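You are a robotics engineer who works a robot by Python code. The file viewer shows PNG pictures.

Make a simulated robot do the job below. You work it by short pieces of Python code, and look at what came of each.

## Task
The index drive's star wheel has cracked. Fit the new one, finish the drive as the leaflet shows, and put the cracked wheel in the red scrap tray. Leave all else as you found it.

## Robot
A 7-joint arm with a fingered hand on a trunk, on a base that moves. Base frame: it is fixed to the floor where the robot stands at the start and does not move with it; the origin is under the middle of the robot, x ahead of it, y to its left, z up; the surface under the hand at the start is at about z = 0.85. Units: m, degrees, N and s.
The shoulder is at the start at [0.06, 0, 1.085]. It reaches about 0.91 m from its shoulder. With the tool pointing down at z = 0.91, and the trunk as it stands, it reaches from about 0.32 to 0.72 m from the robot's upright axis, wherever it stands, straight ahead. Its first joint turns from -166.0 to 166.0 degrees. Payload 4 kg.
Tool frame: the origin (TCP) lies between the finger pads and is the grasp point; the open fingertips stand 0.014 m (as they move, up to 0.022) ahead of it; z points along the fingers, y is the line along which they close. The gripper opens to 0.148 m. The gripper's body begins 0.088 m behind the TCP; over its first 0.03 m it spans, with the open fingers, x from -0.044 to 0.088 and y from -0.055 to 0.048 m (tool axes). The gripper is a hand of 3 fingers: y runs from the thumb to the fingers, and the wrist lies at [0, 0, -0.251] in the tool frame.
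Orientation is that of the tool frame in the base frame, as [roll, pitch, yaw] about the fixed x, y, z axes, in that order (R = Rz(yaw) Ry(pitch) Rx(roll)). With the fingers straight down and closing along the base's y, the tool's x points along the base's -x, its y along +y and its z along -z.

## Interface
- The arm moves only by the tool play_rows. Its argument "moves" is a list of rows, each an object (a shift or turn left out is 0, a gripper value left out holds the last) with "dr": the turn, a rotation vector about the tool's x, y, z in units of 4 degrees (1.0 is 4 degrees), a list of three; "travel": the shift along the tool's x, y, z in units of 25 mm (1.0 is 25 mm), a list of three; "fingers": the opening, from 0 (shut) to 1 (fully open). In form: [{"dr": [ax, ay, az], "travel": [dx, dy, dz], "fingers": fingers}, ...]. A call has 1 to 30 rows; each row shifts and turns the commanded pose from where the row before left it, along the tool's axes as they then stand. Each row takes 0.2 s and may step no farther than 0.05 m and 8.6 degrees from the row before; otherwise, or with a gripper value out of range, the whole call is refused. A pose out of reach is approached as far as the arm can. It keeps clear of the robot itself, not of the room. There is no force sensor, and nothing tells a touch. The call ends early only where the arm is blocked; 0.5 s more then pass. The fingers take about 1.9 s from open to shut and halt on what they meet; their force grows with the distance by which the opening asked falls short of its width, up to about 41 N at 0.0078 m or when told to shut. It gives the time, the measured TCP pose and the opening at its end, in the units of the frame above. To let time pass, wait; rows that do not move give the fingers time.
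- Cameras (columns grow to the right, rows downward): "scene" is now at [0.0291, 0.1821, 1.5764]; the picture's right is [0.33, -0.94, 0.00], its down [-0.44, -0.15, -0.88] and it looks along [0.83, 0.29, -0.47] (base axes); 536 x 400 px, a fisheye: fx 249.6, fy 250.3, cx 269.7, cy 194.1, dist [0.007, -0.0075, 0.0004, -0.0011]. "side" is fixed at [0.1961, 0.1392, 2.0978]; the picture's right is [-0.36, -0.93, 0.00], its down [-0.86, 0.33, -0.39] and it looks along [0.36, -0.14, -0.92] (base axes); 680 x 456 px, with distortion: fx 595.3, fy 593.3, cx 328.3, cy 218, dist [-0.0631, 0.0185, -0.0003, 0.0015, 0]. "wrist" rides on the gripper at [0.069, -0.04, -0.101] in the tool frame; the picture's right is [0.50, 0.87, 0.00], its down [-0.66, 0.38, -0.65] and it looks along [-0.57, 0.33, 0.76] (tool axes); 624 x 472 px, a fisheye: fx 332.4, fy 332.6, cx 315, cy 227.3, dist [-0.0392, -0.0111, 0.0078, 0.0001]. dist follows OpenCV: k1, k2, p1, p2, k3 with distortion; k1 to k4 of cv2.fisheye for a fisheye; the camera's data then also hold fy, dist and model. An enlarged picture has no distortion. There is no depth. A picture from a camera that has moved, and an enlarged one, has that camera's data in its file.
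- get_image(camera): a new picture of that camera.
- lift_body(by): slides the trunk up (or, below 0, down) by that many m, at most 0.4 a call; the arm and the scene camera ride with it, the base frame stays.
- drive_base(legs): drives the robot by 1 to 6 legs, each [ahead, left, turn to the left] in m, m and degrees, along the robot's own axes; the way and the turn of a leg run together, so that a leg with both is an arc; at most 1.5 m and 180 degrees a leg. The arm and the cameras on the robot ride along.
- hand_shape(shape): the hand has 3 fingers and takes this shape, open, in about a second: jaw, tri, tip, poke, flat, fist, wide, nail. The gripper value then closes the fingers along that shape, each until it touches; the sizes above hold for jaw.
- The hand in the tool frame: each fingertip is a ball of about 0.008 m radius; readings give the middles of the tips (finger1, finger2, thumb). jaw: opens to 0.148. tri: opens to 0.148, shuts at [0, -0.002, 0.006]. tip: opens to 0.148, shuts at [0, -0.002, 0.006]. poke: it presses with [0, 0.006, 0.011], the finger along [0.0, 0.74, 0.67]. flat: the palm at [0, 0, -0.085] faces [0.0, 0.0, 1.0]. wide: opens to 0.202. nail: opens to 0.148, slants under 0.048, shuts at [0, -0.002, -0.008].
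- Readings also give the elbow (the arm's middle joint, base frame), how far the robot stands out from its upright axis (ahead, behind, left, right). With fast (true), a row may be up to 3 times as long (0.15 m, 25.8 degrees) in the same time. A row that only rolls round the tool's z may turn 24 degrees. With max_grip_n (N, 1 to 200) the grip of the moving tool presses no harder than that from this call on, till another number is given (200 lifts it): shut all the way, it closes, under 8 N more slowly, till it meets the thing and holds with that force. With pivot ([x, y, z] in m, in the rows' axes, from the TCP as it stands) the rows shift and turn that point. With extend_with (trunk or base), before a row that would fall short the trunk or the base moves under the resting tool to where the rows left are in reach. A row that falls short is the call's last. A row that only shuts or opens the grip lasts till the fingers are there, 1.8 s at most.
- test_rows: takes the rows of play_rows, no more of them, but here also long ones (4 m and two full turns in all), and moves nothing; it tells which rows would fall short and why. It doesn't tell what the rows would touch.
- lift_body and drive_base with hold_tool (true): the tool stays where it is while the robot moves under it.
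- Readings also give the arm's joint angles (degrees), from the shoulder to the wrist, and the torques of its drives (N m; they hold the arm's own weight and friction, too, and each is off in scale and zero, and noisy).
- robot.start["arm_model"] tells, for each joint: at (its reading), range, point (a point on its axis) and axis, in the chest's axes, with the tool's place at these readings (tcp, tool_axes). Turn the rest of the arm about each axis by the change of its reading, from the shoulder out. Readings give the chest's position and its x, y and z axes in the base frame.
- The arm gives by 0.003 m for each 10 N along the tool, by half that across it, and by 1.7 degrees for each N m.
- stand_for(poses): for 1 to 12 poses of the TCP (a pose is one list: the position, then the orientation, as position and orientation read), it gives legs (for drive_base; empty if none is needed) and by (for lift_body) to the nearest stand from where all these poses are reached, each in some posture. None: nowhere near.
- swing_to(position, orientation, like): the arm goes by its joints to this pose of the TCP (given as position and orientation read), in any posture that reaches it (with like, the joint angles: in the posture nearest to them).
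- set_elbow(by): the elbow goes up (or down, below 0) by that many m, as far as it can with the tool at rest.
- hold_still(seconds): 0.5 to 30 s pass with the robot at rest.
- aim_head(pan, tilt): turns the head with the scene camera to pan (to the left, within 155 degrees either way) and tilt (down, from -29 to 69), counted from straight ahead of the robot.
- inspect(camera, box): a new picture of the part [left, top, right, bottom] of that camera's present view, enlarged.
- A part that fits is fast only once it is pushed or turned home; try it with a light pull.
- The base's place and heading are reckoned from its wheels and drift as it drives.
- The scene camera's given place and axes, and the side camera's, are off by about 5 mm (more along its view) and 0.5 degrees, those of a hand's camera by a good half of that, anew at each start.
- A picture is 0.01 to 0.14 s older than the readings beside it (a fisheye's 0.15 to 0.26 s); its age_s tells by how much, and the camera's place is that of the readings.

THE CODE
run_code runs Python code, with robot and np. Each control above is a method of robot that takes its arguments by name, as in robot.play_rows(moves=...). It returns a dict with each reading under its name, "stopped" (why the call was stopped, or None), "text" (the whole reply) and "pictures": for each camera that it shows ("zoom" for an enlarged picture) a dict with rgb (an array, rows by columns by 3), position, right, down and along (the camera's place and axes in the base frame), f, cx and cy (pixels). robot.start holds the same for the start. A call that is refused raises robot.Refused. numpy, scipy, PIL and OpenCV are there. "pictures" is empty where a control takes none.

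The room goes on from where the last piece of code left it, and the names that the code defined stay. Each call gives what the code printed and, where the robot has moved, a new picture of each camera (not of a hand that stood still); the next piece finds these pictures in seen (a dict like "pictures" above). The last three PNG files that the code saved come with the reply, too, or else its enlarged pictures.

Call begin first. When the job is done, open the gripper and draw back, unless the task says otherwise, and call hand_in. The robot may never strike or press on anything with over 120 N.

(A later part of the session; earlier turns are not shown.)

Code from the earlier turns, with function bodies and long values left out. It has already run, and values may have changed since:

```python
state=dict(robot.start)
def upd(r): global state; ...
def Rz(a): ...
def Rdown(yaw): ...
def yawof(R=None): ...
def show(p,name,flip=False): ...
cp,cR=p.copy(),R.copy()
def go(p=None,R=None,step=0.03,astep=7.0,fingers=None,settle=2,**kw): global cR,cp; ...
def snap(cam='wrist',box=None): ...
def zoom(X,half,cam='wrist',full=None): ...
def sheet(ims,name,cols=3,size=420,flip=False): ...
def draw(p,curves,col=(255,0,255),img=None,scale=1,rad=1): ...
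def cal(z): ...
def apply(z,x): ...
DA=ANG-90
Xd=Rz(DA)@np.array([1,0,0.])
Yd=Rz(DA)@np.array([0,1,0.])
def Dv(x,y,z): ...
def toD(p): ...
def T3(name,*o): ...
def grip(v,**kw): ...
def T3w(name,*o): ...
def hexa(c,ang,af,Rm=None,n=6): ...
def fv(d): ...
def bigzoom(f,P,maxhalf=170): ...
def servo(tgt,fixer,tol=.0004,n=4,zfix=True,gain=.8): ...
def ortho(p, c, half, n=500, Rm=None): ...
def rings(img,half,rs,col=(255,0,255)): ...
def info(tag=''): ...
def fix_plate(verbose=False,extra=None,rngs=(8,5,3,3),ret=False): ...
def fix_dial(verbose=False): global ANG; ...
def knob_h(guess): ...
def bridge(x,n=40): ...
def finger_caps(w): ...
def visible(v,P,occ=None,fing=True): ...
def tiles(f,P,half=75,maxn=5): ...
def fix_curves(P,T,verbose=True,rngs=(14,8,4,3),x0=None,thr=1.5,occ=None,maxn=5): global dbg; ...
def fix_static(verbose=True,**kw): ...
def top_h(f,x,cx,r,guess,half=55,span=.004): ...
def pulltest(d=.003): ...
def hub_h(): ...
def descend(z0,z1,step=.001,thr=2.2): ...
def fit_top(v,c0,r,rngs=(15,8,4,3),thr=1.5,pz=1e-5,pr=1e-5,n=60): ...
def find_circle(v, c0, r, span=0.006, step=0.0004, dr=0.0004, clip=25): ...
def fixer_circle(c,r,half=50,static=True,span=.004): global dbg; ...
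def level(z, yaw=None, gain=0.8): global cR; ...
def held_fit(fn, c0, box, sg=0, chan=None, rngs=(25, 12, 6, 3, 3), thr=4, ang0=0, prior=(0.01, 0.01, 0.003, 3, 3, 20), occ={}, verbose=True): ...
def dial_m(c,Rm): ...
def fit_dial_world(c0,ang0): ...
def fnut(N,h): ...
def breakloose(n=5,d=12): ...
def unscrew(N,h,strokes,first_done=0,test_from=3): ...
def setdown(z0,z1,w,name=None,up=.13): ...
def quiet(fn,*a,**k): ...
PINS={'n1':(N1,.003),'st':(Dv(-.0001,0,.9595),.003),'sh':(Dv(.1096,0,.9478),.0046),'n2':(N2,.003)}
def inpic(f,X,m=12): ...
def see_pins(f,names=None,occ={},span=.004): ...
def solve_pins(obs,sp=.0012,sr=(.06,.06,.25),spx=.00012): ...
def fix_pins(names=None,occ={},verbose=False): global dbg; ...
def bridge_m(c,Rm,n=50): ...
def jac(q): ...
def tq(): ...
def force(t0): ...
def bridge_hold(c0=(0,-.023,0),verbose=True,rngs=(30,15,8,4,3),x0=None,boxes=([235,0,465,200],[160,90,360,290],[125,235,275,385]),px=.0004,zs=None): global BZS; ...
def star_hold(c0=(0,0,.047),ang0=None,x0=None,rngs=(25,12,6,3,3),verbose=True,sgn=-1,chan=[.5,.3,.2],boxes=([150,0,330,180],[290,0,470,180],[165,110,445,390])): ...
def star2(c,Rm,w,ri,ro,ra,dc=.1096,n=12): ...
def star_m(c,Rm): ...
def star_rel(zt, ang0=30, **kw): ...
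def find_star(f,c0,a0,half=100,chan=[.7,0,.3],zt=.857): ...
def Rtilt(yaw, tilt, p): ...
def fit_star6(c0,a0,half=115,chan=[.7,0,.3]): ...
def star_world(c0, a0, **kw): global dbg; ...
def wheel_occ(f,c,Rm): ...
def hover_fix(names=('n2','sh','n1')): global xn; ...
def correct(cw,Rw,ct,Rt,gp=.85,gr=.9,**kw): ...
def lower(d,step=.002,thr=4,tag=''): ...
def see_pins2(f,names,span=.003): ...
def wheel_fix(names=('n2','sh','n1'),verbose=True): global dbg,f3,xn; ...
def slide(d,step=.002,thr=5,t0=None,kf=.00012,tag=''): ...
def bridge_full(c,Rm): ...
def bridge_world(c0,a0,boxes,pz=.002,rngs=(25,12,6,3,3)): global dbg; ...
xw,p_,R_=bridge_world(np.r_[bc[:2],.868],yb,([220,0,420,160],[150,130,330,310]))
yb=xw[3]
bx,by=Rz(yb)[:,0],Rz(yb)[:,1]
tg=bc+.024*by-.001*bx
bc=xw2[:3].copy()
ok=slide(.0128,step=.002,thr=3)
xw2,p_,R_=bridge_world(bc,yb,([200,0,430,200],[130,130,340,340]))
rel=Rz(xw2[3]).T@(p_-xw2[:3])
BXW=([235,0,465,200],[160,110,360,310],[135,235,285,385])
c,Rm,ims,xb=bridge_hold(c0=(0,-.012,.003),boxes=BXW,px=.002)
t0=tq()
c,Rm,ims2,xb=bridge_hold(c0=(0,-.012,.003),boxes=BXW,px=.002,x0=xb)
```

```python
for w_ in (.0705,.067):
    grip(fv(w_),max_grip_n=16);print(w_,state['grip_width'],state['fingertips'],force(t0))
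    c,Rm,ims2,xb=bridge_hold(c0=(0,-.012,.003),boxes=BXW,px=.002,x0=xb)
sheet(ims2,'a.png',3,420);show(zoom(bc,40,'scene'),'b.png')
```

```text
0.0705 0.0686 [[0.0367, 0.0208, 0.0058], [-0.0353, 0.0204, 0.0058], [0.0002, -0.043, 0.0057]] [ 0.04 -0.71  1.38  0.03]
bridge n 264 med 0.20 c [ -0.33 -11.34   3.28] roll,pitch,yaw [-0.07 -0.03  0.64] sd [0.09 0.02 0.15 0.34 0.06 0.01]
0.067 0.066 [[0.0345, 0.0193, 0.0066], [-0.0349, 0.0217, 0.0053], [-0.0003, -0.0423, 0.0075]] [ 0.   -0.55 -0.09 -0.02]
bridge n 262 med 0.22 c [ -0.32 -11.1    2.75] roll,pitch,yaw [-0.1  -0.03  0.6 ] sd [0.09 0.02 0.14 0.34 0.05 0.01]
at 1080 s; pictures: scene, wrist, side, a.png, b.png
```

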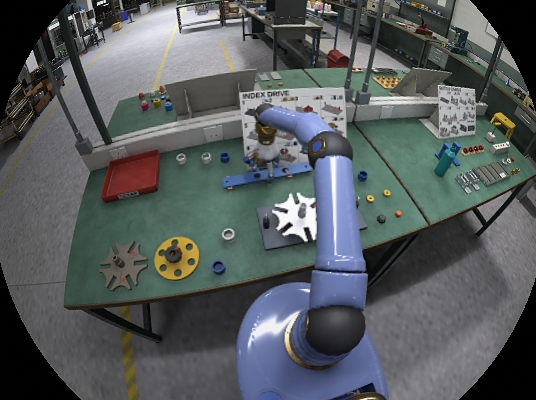

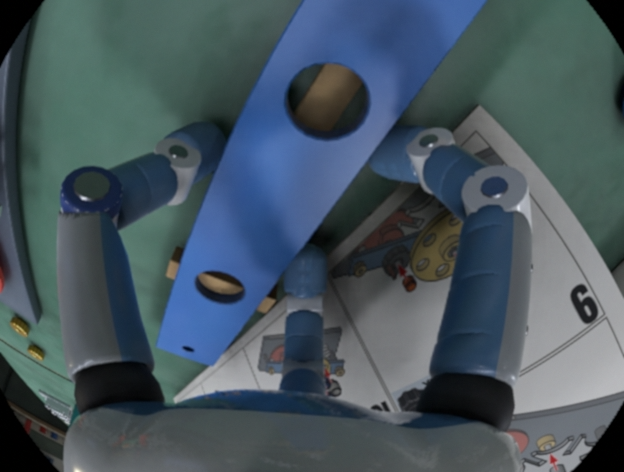

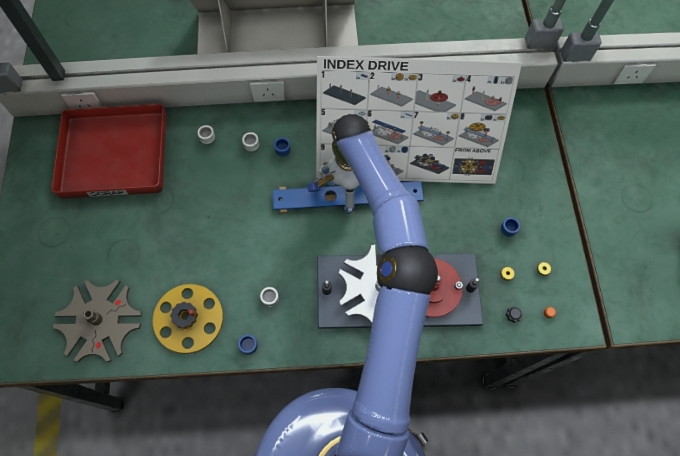

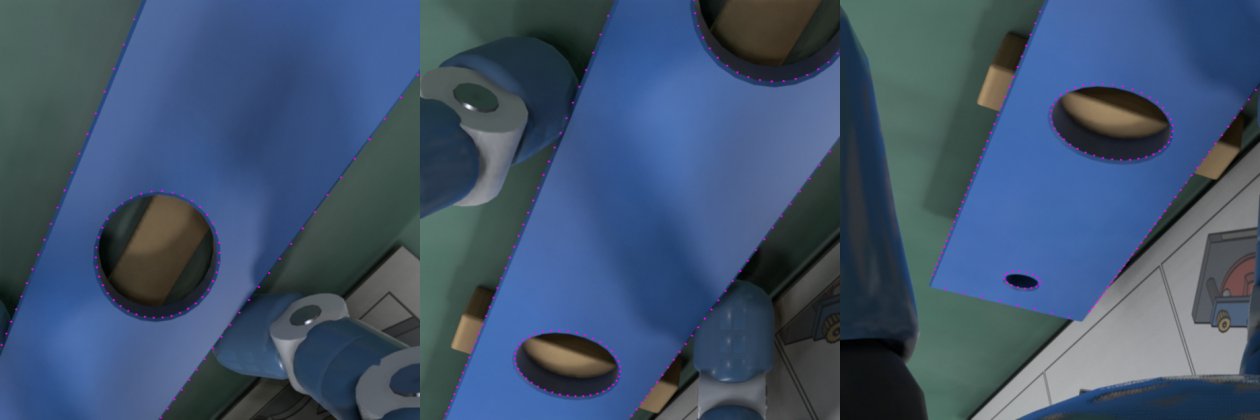

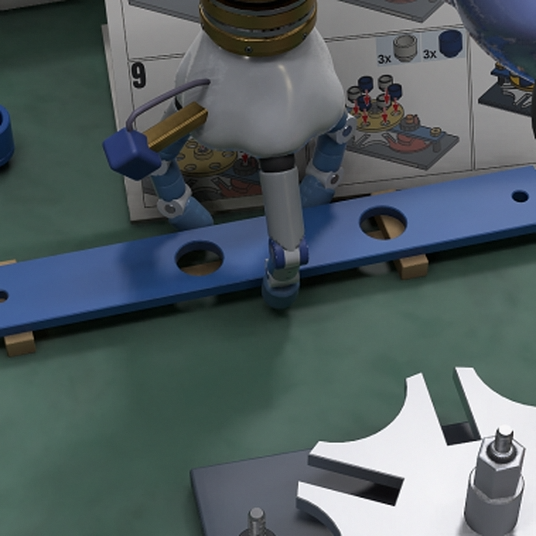

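```python
grip(fv(.0635),max_grip_n=16);print(state['grip_width'],state['fingertips'],force(t0))
c,Rm,ims,xb=bridge_hold(c0=(0,-.012,.003),boxes=BXW,px=.002,x0=xb)
go(cp+[0,0,.004]-.002*by,step=.002,settle=3);print(state['grip_width'],state['fingertips'],force(t0))
c,Rm,ims2,xb=bridge_hold(c0=(0,-.012,.003),boxes=BXW,px=.002,x0=xb)
upd(robot.hold_still(seconds=4));print(state['grip_width'],state['fingertips'],force(t0))
c,Rm,ims2,xb=bridge_hold(c0=(0,-.012,.003),boxes=BXW,px=.002,x0=xb)
sheet(ims+ims2,'a.png',3,420);show(zoom(bc,40,'scene'),'b.png')
```

```text
0.0593 [[0.0274, 0.018, 0.0051], [-0.0269, 0.0186, 0.0042], [0.0005, -0.0399, 0.0063]] [-0.27  1.12 -0.57  0.01]
bridge n 253 med 0.23 c [ -0.28 -11.12   2.64] roll,pitch,yaw [-0.13 -0.03  0.55] sd [0.09 0.02 0.16 0.34 0.06 0.01]
0.0637 [[0.033, 0.0192, 0.0052], [-0.0334, 0.0189, 0.0047], [0.0005, -0.0399, 0.0063]] [ 0.18 -0.93 -1.16  0.  ]
bridge n 257 med 0.18 c [ -0.59 -11.58   5.17] roll,pitch,yaw [-0.15 -0.04  0.02] sd [0.09 0.02 0.14 0.32 0.06 0.01]
0.0632 [[0.0317, 0.0182, 0.0059], [-0.0331, 0.0188, 0.0057], [0.0005, -0.0399, 0.0063]] [ 0.08 -0.98 -0.2   0.01]
bridge n 262 med 0.19 c [ -0.59 -11.26   5.55] roll,pitch,yaw [-0.11 -0.04  0.  ] sd [0.09 0.02 0.15 0.32 0.06 0.01]
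at 1087 s; pictures: scene, wrist, side, a.png, b.png
```

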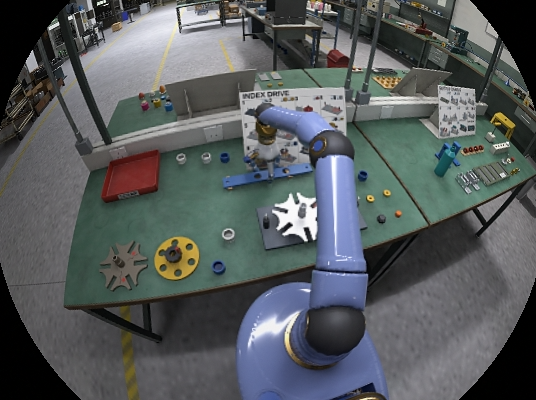

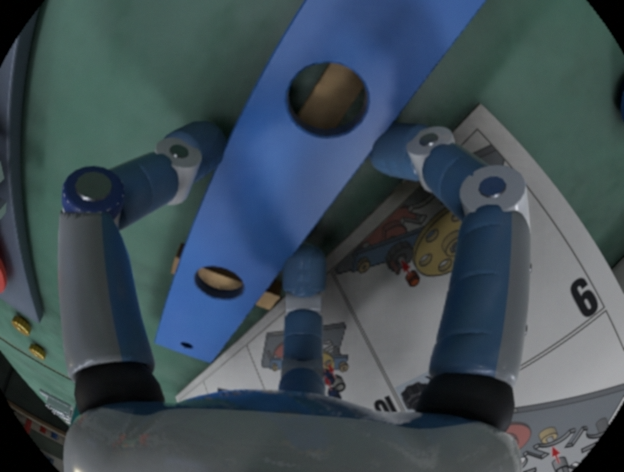

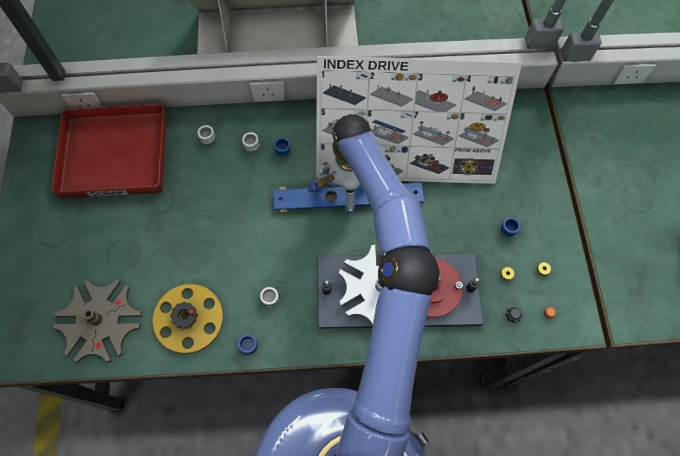

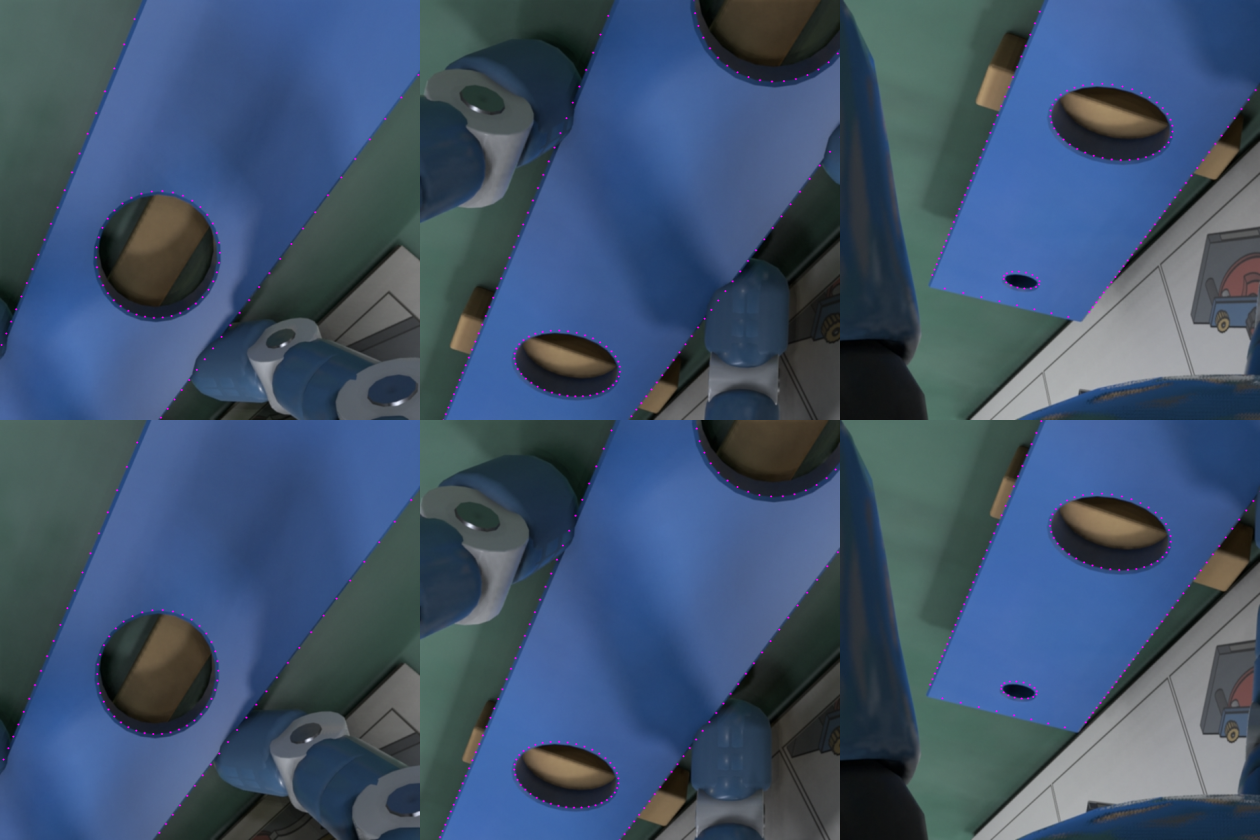

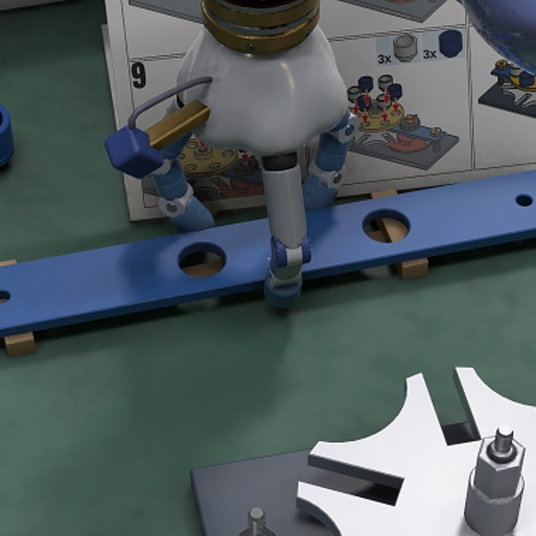

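```python
grip(fv(.072));go(cp+[0,0,-.0038]+.003*by,step=.002,settle=3)
c,Rm,ims,xb=bridge_hold(c0=(0,-.012,.003),boxes=BXW,px=.002,x0=None)
t0=tq();allims=[]
for w_ in (.060,.054,.048):
    grip(fv(w_),max_grip_n=16);print(w_,state['grip_width'],state['fingertips'],force(t0))
    upd(robot.hold_still(seconds=1));print(w_,state['grip_width'],state['fingertips'],force(t0))
    c,Rm,ims2,xb=bridge_hold(c0=(0,-.012,.003),boxes=BXW,px=.002,x0=xb);allims+=ims2
    if abs(xb[3])>5: break
sheet(allims,'a.png',3,400);show(zoom(bc,40,'scene'),'b.png')
```

```text
bridge n 264 med 0.20 c [ -1.69 -13.56   1.27] roll,pitch,yaw [-0.18 -0.02 -0.01] sd [0.08 0.02 0.13 0.34 0.05 0.01]
0.06 0.0577 [[0.0232, 0.017, 0.0042], [-0.0233, 0.0168, 0.0038], [-0.0009, -0.0424, 0.0058]] [-0.09  1.37  0.98 -0.  ]
0.06 0.0596 [[0.0282, 0.017, 0.0044], [-0.0276, 0.0185, 0.0053], [-0.0009, -0.0424, 0.0058]] [-0.16  0.91  0.79 -0.02]
bridge n 259 med 0.21 c [ -1.61 -11.99   1.43] roll,pitch,yaw [-0.21 -0.06 -0.05] sd [0.09 0.02 0.15 0.32 0.06 0.01]
0.054 0.0568 [[0.0221, 0.0155, 0.0038], [-0.0219, 0.0167, 0.0042], [-0.0009, -0.0424, 0.0058]] [-0.31  2.65 -0.2  -0.01]
0.054 0.0577 [[0.0232, 0.0145, 0.0039], [-0.0228, 0.0165, 0.0049], [0.0006, -0.043, 0.0057]] [-0.25  2.25  0.35  0.  ]
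bridge n 261 med 0.21 c [ -1.77 -12.99   1.46] roll,pitch,yaw [-0.49 -0.18 -0.15] sd [0.09 0.02 0.14 0.33 0.06 0.01]
0.048 0.0577 [[0.0232, 0.0145, 0.0039], [-0.0235, 0.0152, 0.0037], [0.0006, -0.043, 0.0057]] [-0.34  2.5  -0.11 -0.01]
0.048 0.0577 [[0.0232, 0.0145, 0.0039], [-0.0235, 0.0152, 0.0037], [0.0006, -0.043, 0.0057]] [-0.32  2.47 -0.15 -0.01]
bridge n 260 med 0.22 c [ -1.74 -13.74   1.33] roll,pitch,yaw [-0.58 -0.13 -0.14] sd [0.09 0.02 0.14 0.35 0.06 0.01]
at 1095 s; pictures: scene, wrist, side, a.png, b.png
```

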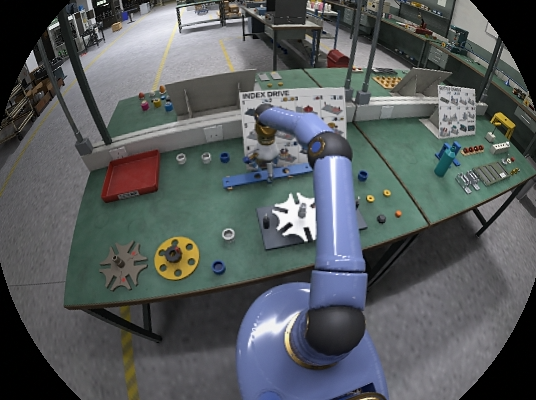

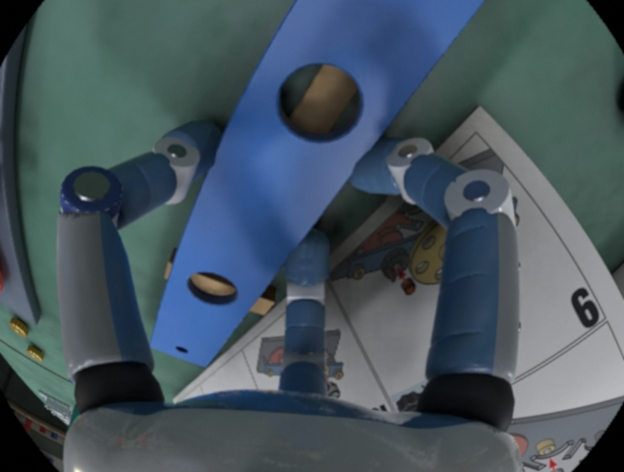

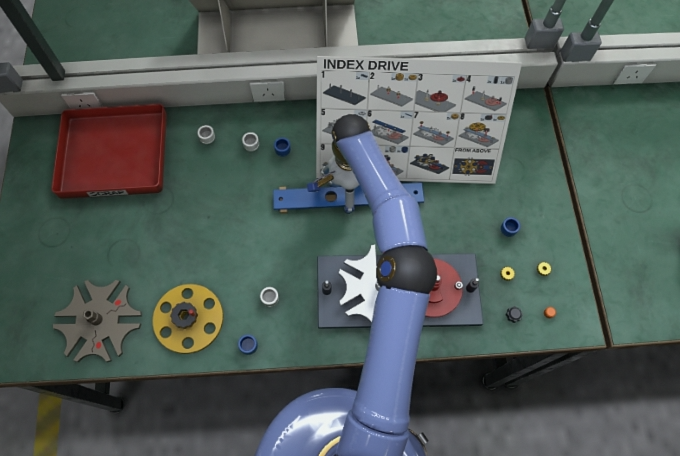

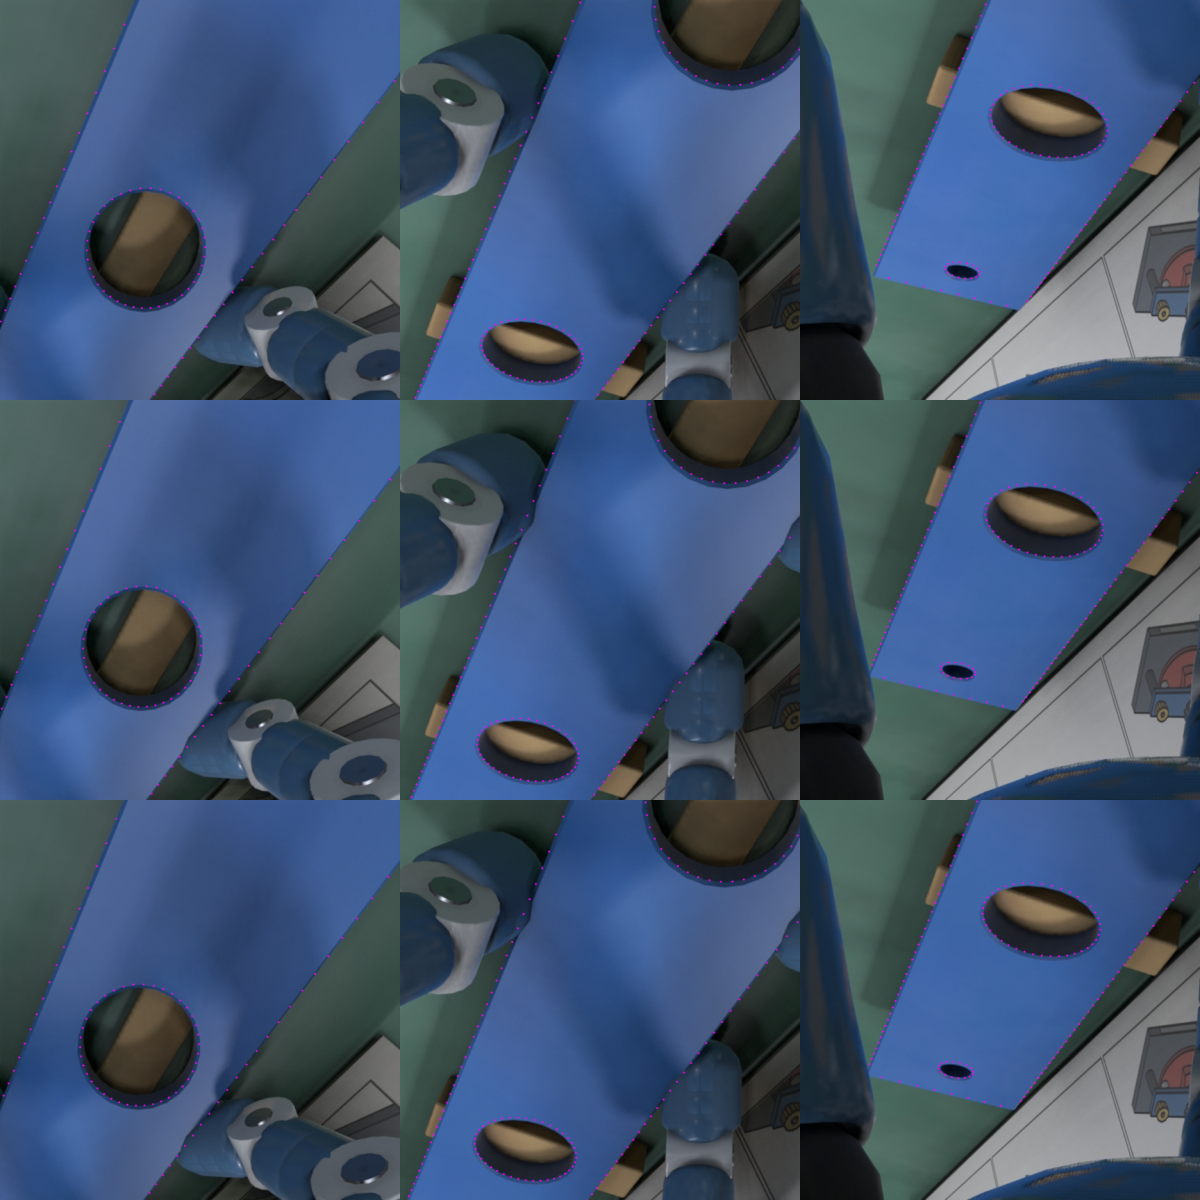

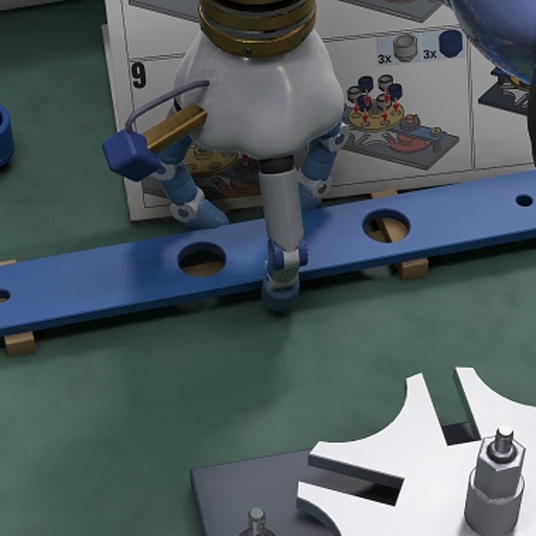

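```python
t0=tq()
go(cp+[0,0,.005],step=.002,settle=3);print(state['grip_width'],state['fingertips'],force(t0))
c,Rm,ims,xb=bridge_hold(c0=(0,-.012,.003),boxes=BXW,px=.002,x0=xb)
for i in range(2):
    upd(robot.hold_still(seconds=4));print(state['grip_width'],state['fingertips'],force(t0))
    c,Rm,ims2,xb=bridge_hold(c0=(0,-.012,.003),boxes=BXW,px=.002,x0=xb)
sheet(ims+ims2,'a.png',3,420);show(zoom(bc,40,'scene'),'b.png')
```

```text
0.0578 [[0.0232, 0.0145, 0.0039], [-0.0235, 0.0152, 0.0037], [0.0006, -0.043, 0.0057]] [ 0.06 -0.89 -3.68  0.  ]
bridge n 260 med 0.22 c [ -1.8  -14.26   1.76] roll,pitch,yaw [-1.6  -0.04 -0.1 ] sd [0.09 0.02 0.15 0.38 0.06 0.01]
0.0576 [[0.0232, 0.0145, 0.0039], [-0.0235, 0.0152, 0.0037], [0.0006, -0.043, 0.0057]] [ 0.08 -0.96 -3.56  0.01]
bridge n 260 med 0.24 c [ -1.74 -14.22   1.96] roll,pitch,yaw [-1.39 -0.72 -0.06] sd [0.09 0.02 0.15 0.39 0.06 0.01]
0.0576 [[0.0232, 0.0145, 0.0039], [-0.0235, 0.0152, 0.0037], [0.0006, -0.043, 0.0057]] [ 0.12 -0.69 -3.91  0.02]
bridge n 261 med 0.24 c [ -1.72 -14.22   1.93] roll,pitch,yaw [-1.36 -0.7  -0.06] sd [0.1  0.02 0.15 0.39 0.07 0.01]
at 1104 s; pictures: scene, wrist, side, a.png, b.png
```

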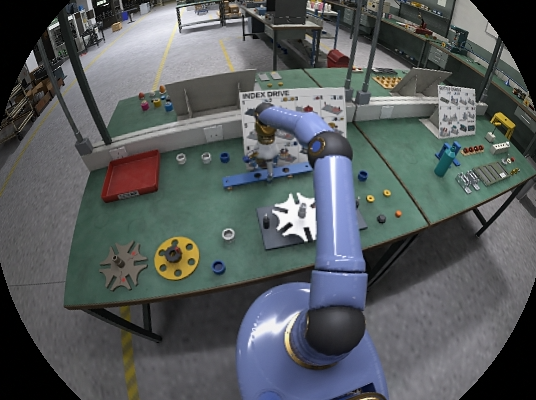

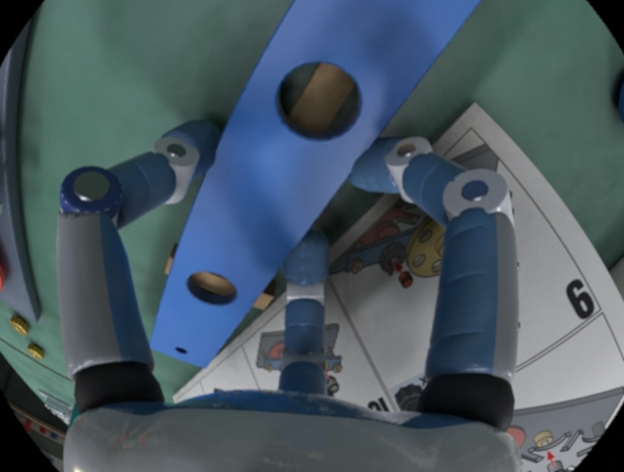

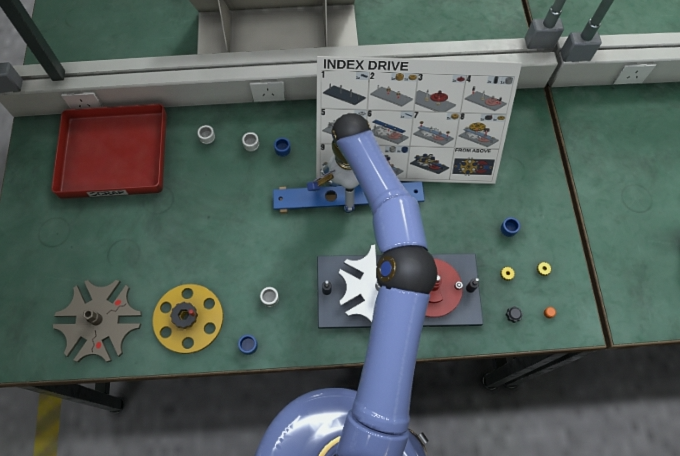

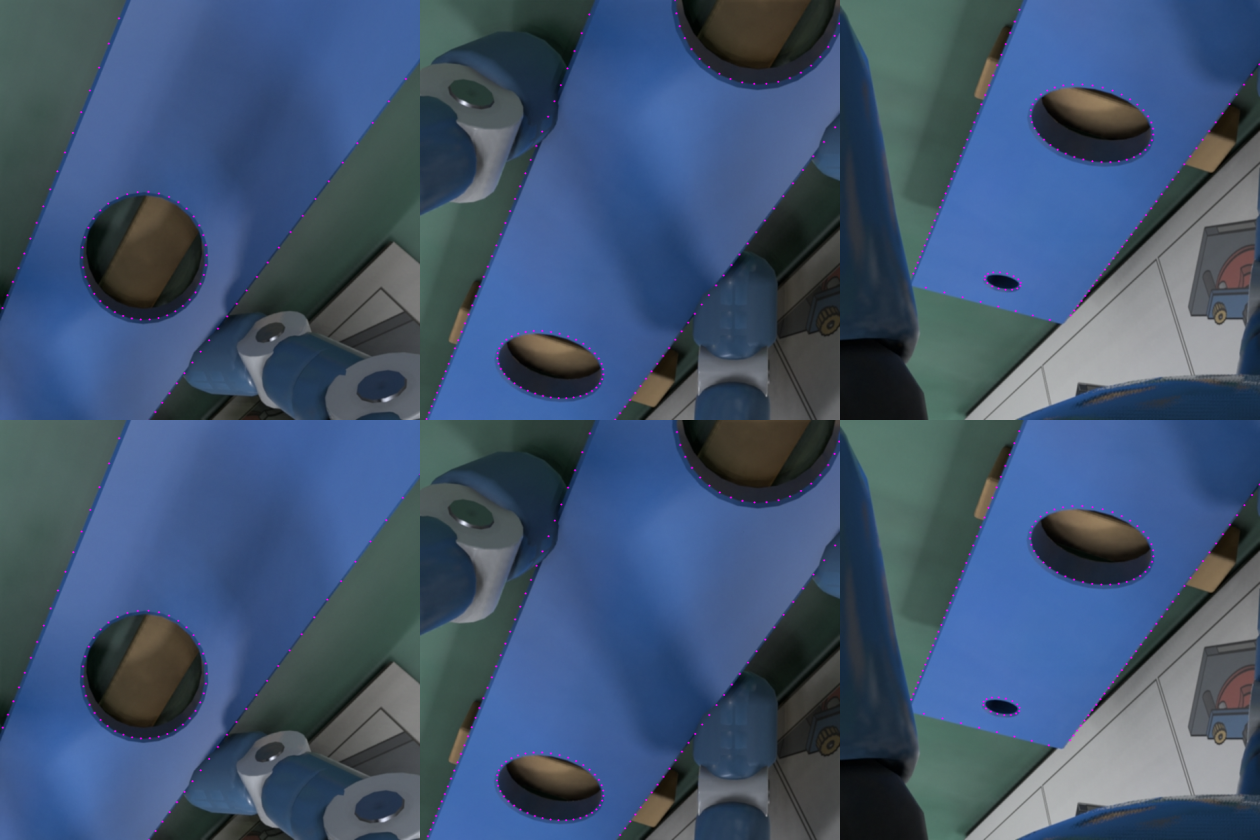

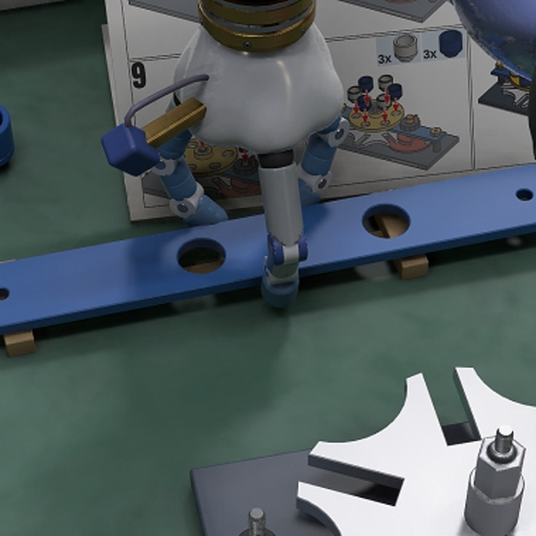

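```python
go(cp+[0,0,.010]-.003*by,step=.003,settle=3);print(state['grip_width'],state['fingertips'],force(t0))
c,Rm,ims,xb=bridge_hold(c0=(0,-.012,.003),boxes=BXW,px=.002,x0=xb)
for i in range(2):
    upd(robot.hold_still(seconds=3));print(state['grip_width'],state['fingertips'],force(t0))
    c,Rm,ims2,xb=bridge_hold(c0=(0,-.012,.003),boxes=BXW,px=.002,x0=xb)
sheet(ims+ims2,'a.png',3,420);show(zoom(bc,60,'scene'),'b.png')
```

```text
0.0576 [[0.0232, 0.0145, 0.0039], [-0.0235, 0.0152, 0.0037], [0.0006, -0.043, 0.0057]] [ 0.15 -0.89 -3.45  0.02]
bridge n 252 med 0.26 c [ -1.49 -14.19   1.51] roll,pitch,yaw [-0.71 -0.49 -0.04] sd [0.08 0.02 0.13 0.37 0.05 0.01]
0.0576 [[0.0232, 0.0145, 0.0039], [-0.0235, 0.0152, 0.0037], [0.0006, -0.043, 0.0057]] [ 0.11 -0.82 -3.63 -0.01]
bridge n 253 med 0.25 c [ -1.48 -14.19   1.5 ] roll,pitch,yaw [-0.69 -0.48 -0.05] sd [0.08 0.02 0.13 0.37 0.05 0.01]
0.0576 [[0.0232, 0.0145, 0.0039], [-0.0235, 0.0152, 0.0037], [0.0006, -0.043, 0.0057]] [ 0.17 -0.92 -3.51  0.01]
bridge n 251 med 0.25 c [ -1.47 -14.19   1.49] roll,pitch,yaw [-0.63 -0.47 -0.04] sd [0.08 0.02 0.13 0.37 0.05 0.01]
at 1111 s; pictures: scene, wrist, side, a.png, b.png
```

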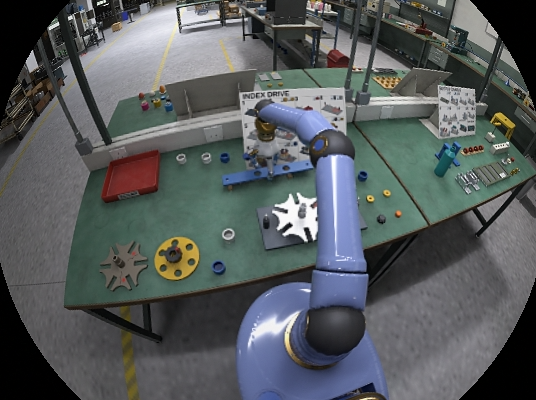

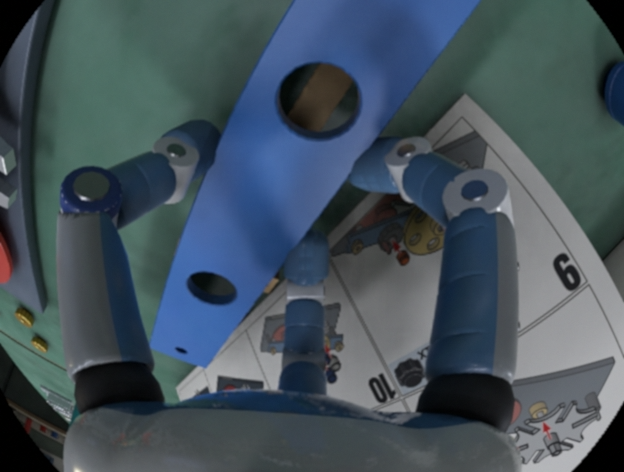

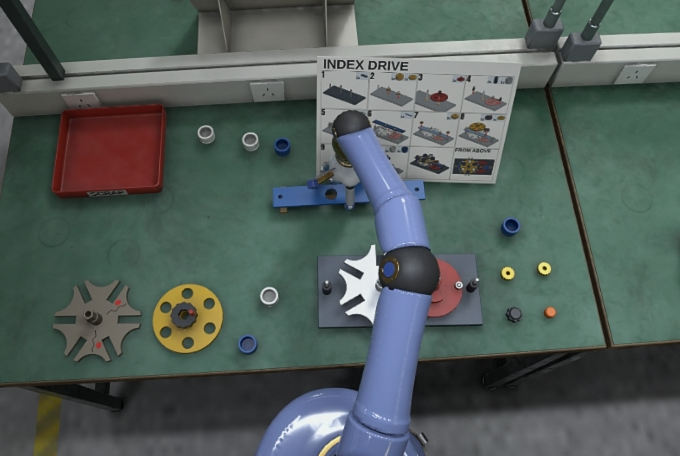

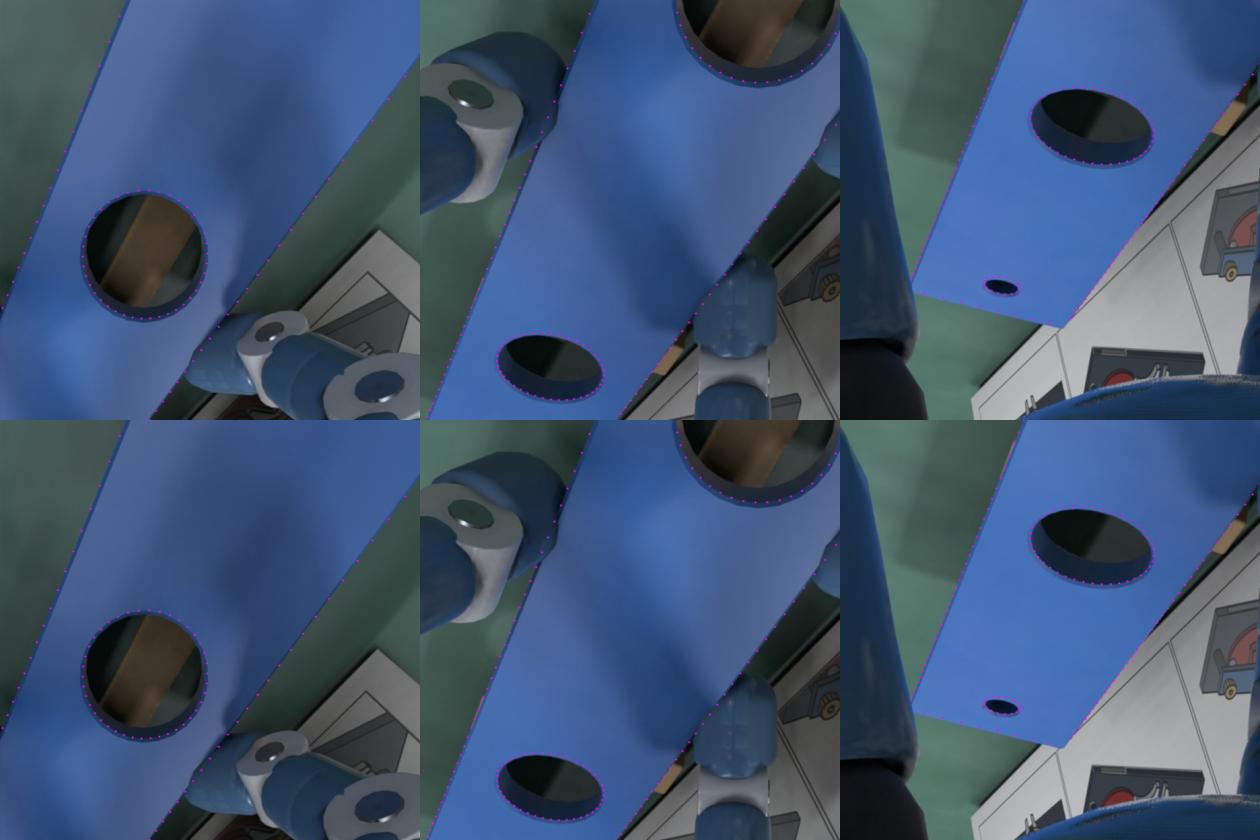

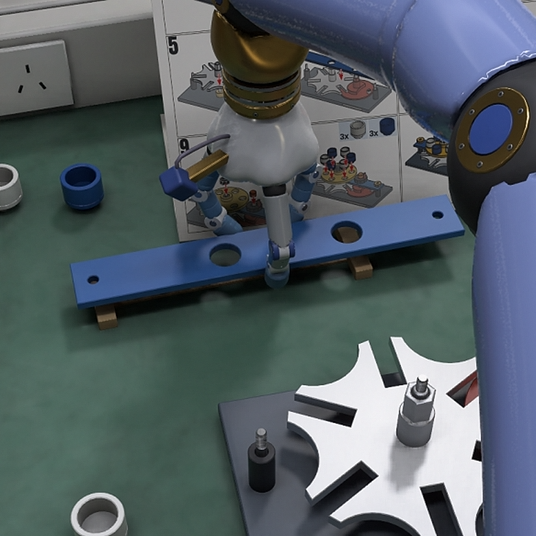

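```python
go(cp+[0,0,.04]-.02*by,step=.008,settle=0)
go(np.r_[cp[:2],.99],step=.012,settle=0)
go(Dv(.0385,.0142,.99),Rdown(DA),step=.015,astep=1);cyaw=DA;info()
c,Rm,ims,xb=bridge_hold(c0=(0,-.012,.003),boxes=BXW,px=.002,x0=xb)
f=cal(snap());show(draw(f,[np.array([a[0] for a in PINS.values()])],scale=2,rad=3),'a.png');sheet(ims,'b.png',3,420)
show(zoom(Dv(.04,0,.93),65,'scene'),'c.png')
```

```text
lag [ 0.5 -1.  -0.7] dyaw 0.4 w 0.0576 tq [-0.05, -15.02, 3.14, -8.17, 0.04, 0.21, -0.04] q7 7.3
bridge n 264 med 0.41 c [ -1.93 -14.21   2.63] roll,pitch,yaw [-1.69 -0.82 -0.03] sd [0.1  0.04 0.16 0.35 0.06 0.03]
at 1118 s; pictures: scene, wrist, side, a.png, b.png, c.png
```

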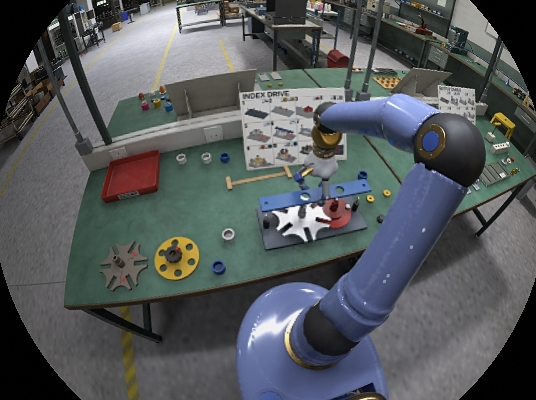

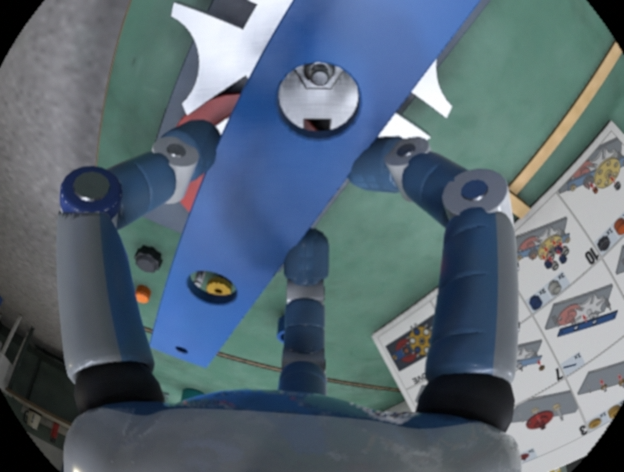

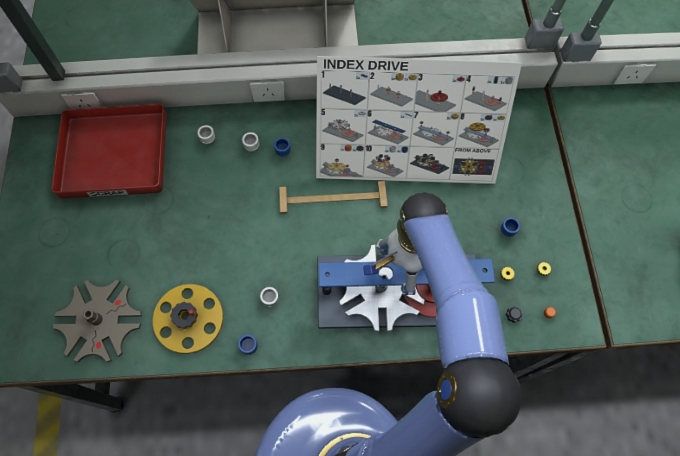

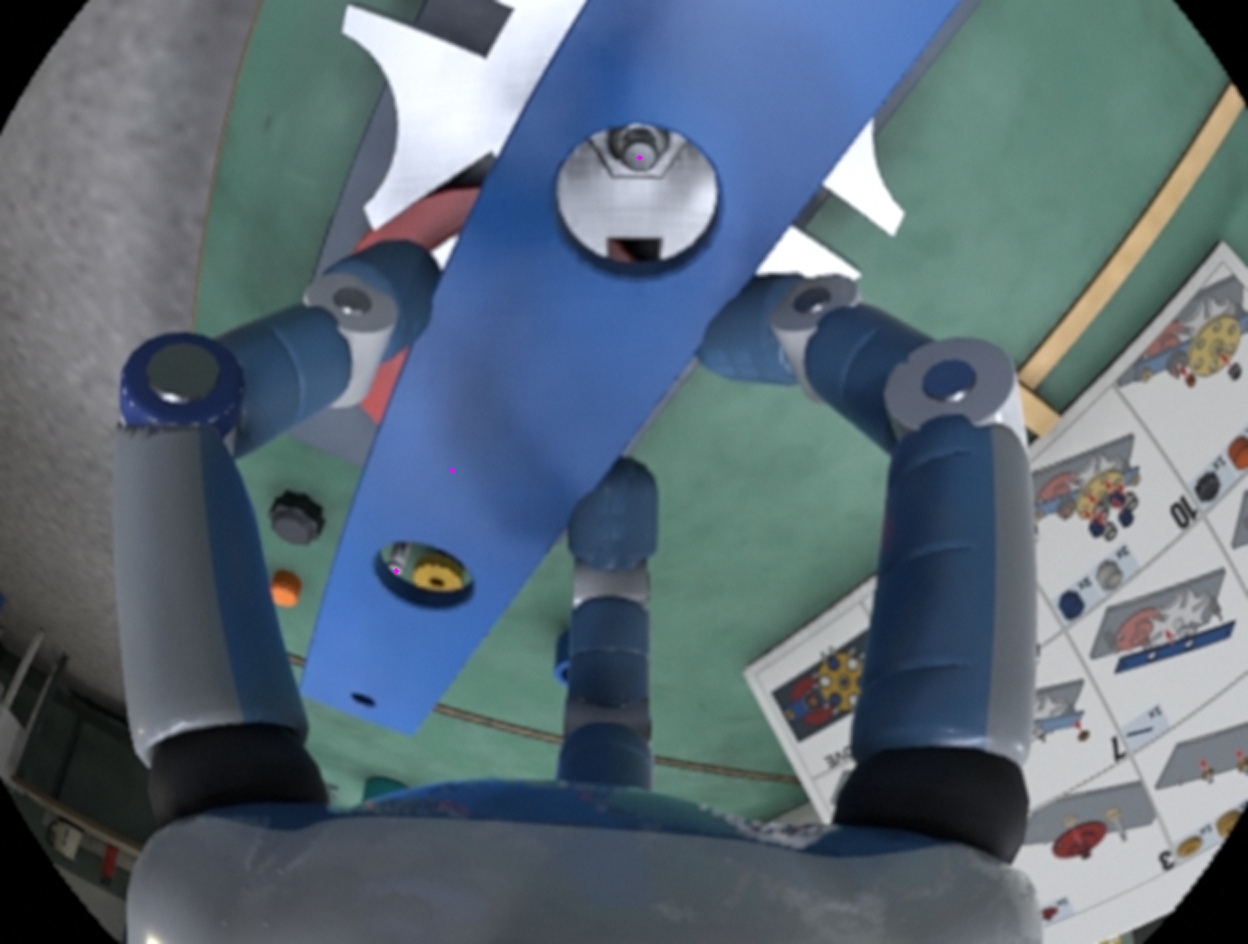

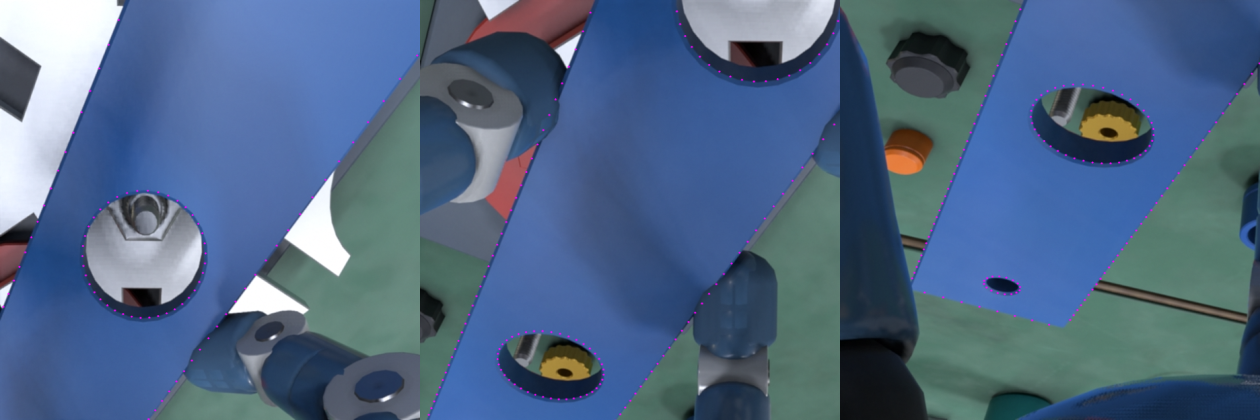

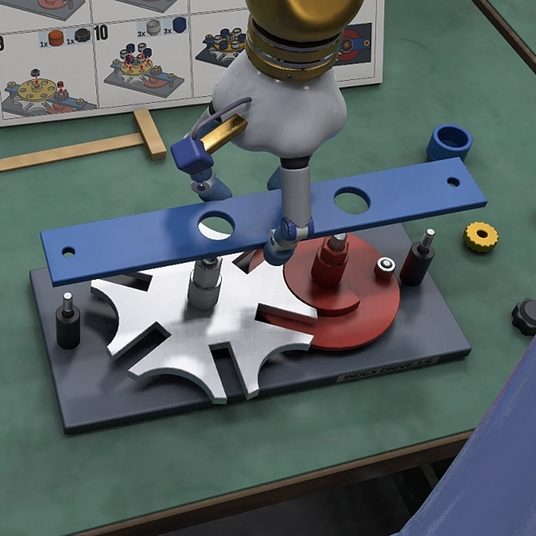

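```python
def bridge_fix(names=('st','sh'),verbose=True):
    global xb,dbg,f3
    c,Rm,ims,xb=bridge_hold(c0=(0,-.012,.003),boxes=BXW,px=.002,x0=xb,verbose=verbose,rngs=(12,6,4,3))
    f=cal(snap());o=see_pins2(f,names);x3,r=solve_pins(o);f3=apply(f,x3);dbg=[a[3] for a in o.values()]+ims
    cw=f3['p']+f3['R']@c;Rw=f3['R']@Rm
    L=toD(cw+Rw@[-.1147-.04,0,0]);Rr=toD(cw+Rw@[.1945-.04,0,0])
    if verbose: print(' pins',list(o),r.round(2),'x',(x3[:3]*1000).round(1),np.degrees(x3[3:]).round(2),'| c',(toD(cw)*1000).round(2),'L',((L-[-.1147,0,0])*1000).round(1),'R',((Rr-[.1945,0,0])*1000).round(1),'tilt',np.degrees([Rw[:,2]@Xd,Rw[:,2]@Yd]).round(2),'ang %.2f'%(np.degrees(np.arctan2(Rw[1,0],Rw[0,0]))-DA))
    return cw,Rw
print([toD(a[0]) for a in PINS.values()])
cw,Rw=bridge_fix(('st',))
go(cp+(Dv(.04,0,.966)-cw),step=.006)
cw,Rw=bridge_fix(('st',))
go(cp+(Dv(.04,0,toD(cw)[2])-cw)*.8,step=.006)
ok=slide(.018,step=.006,thr=2.5)
cw,Rw=bridge_fix(('st','sh'));sheet(dbg,'a.png',3,420);show(zoom(Dv(.04,0,.93),65,'scene'),'c.png')
```

```text
[array([-0.1147, -0.    ,  0.9287]), array([-0.0001, -0.    ,  0.9595]), array([0.1096, 0.    , 0.9478]), array([0.1945, 0.    , 0.9286])]
bridge n 261 med 0.40 c [ -1.93 -14.21   2.62] roll,pitch,yaw [-1.67 -0.81 -0.03] sd [0.09 0.04 0.15 0.34 0.06 0.02]
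 pins ['st'] [ 0. -0.] x [-0.4  0.2 -0. ] [0.   0.   0.01] | c [ 40.74  -0.14 986.84] L [  0.8  -0.9 984.3] R [  0.7   0.7 989.3] tilt [-0.92 -1.5 ] ang 0.29
bridge n 272 med 0.41 c [ -1.93 -14.19   2.68] roll,pitch,yaw [-1.62 -0.79 -0.04] sd [0.09 0.04 0.15 0.32 0.06 0.02]
 pins ['st'] [ 0. -0.] x [-0.1  0.4 -0. ] [-0.  0.  0.] | c [ 39.12  -0.15 965.66] L [ -0.9  -0.6 963.3] R [ -0.9   0.3 968. ] tilt [-0.86 -1.36] ang 0.15
 z 0.9632 read 0.9630 [ 0.26  0.44 -0.61 -0.  ]
 z 0.9572 read 0.9558 [ 0.11  0.83 -1.38 -0.02]
 z 0.9512 read 0.9506 [ 0.29  0.25 -0.82 -0.01]
bridge n 275 med 0.48 c [ -1.98 -14.19   2.78] roll,pitch,yaw [-1.73 -0.82 -0.04] sd [0.1  0.04 0.17 0.37 0.07 0.03]
 pins ['st', 'sh'] [ 0.02 -0.02 -0.02  0.02] x [-0.6  0.3  0.2] [-0.01  0.    0.22] | c [ 40.17  -0.46 948.14] L [  0.2  -1.7 945.6] R [  0.1   0.8 950.7] tilt [-0.93 -1.5 ] ang 0.46
at 1122 s; pictures: scene, wrist, side, a.png, c.png
```

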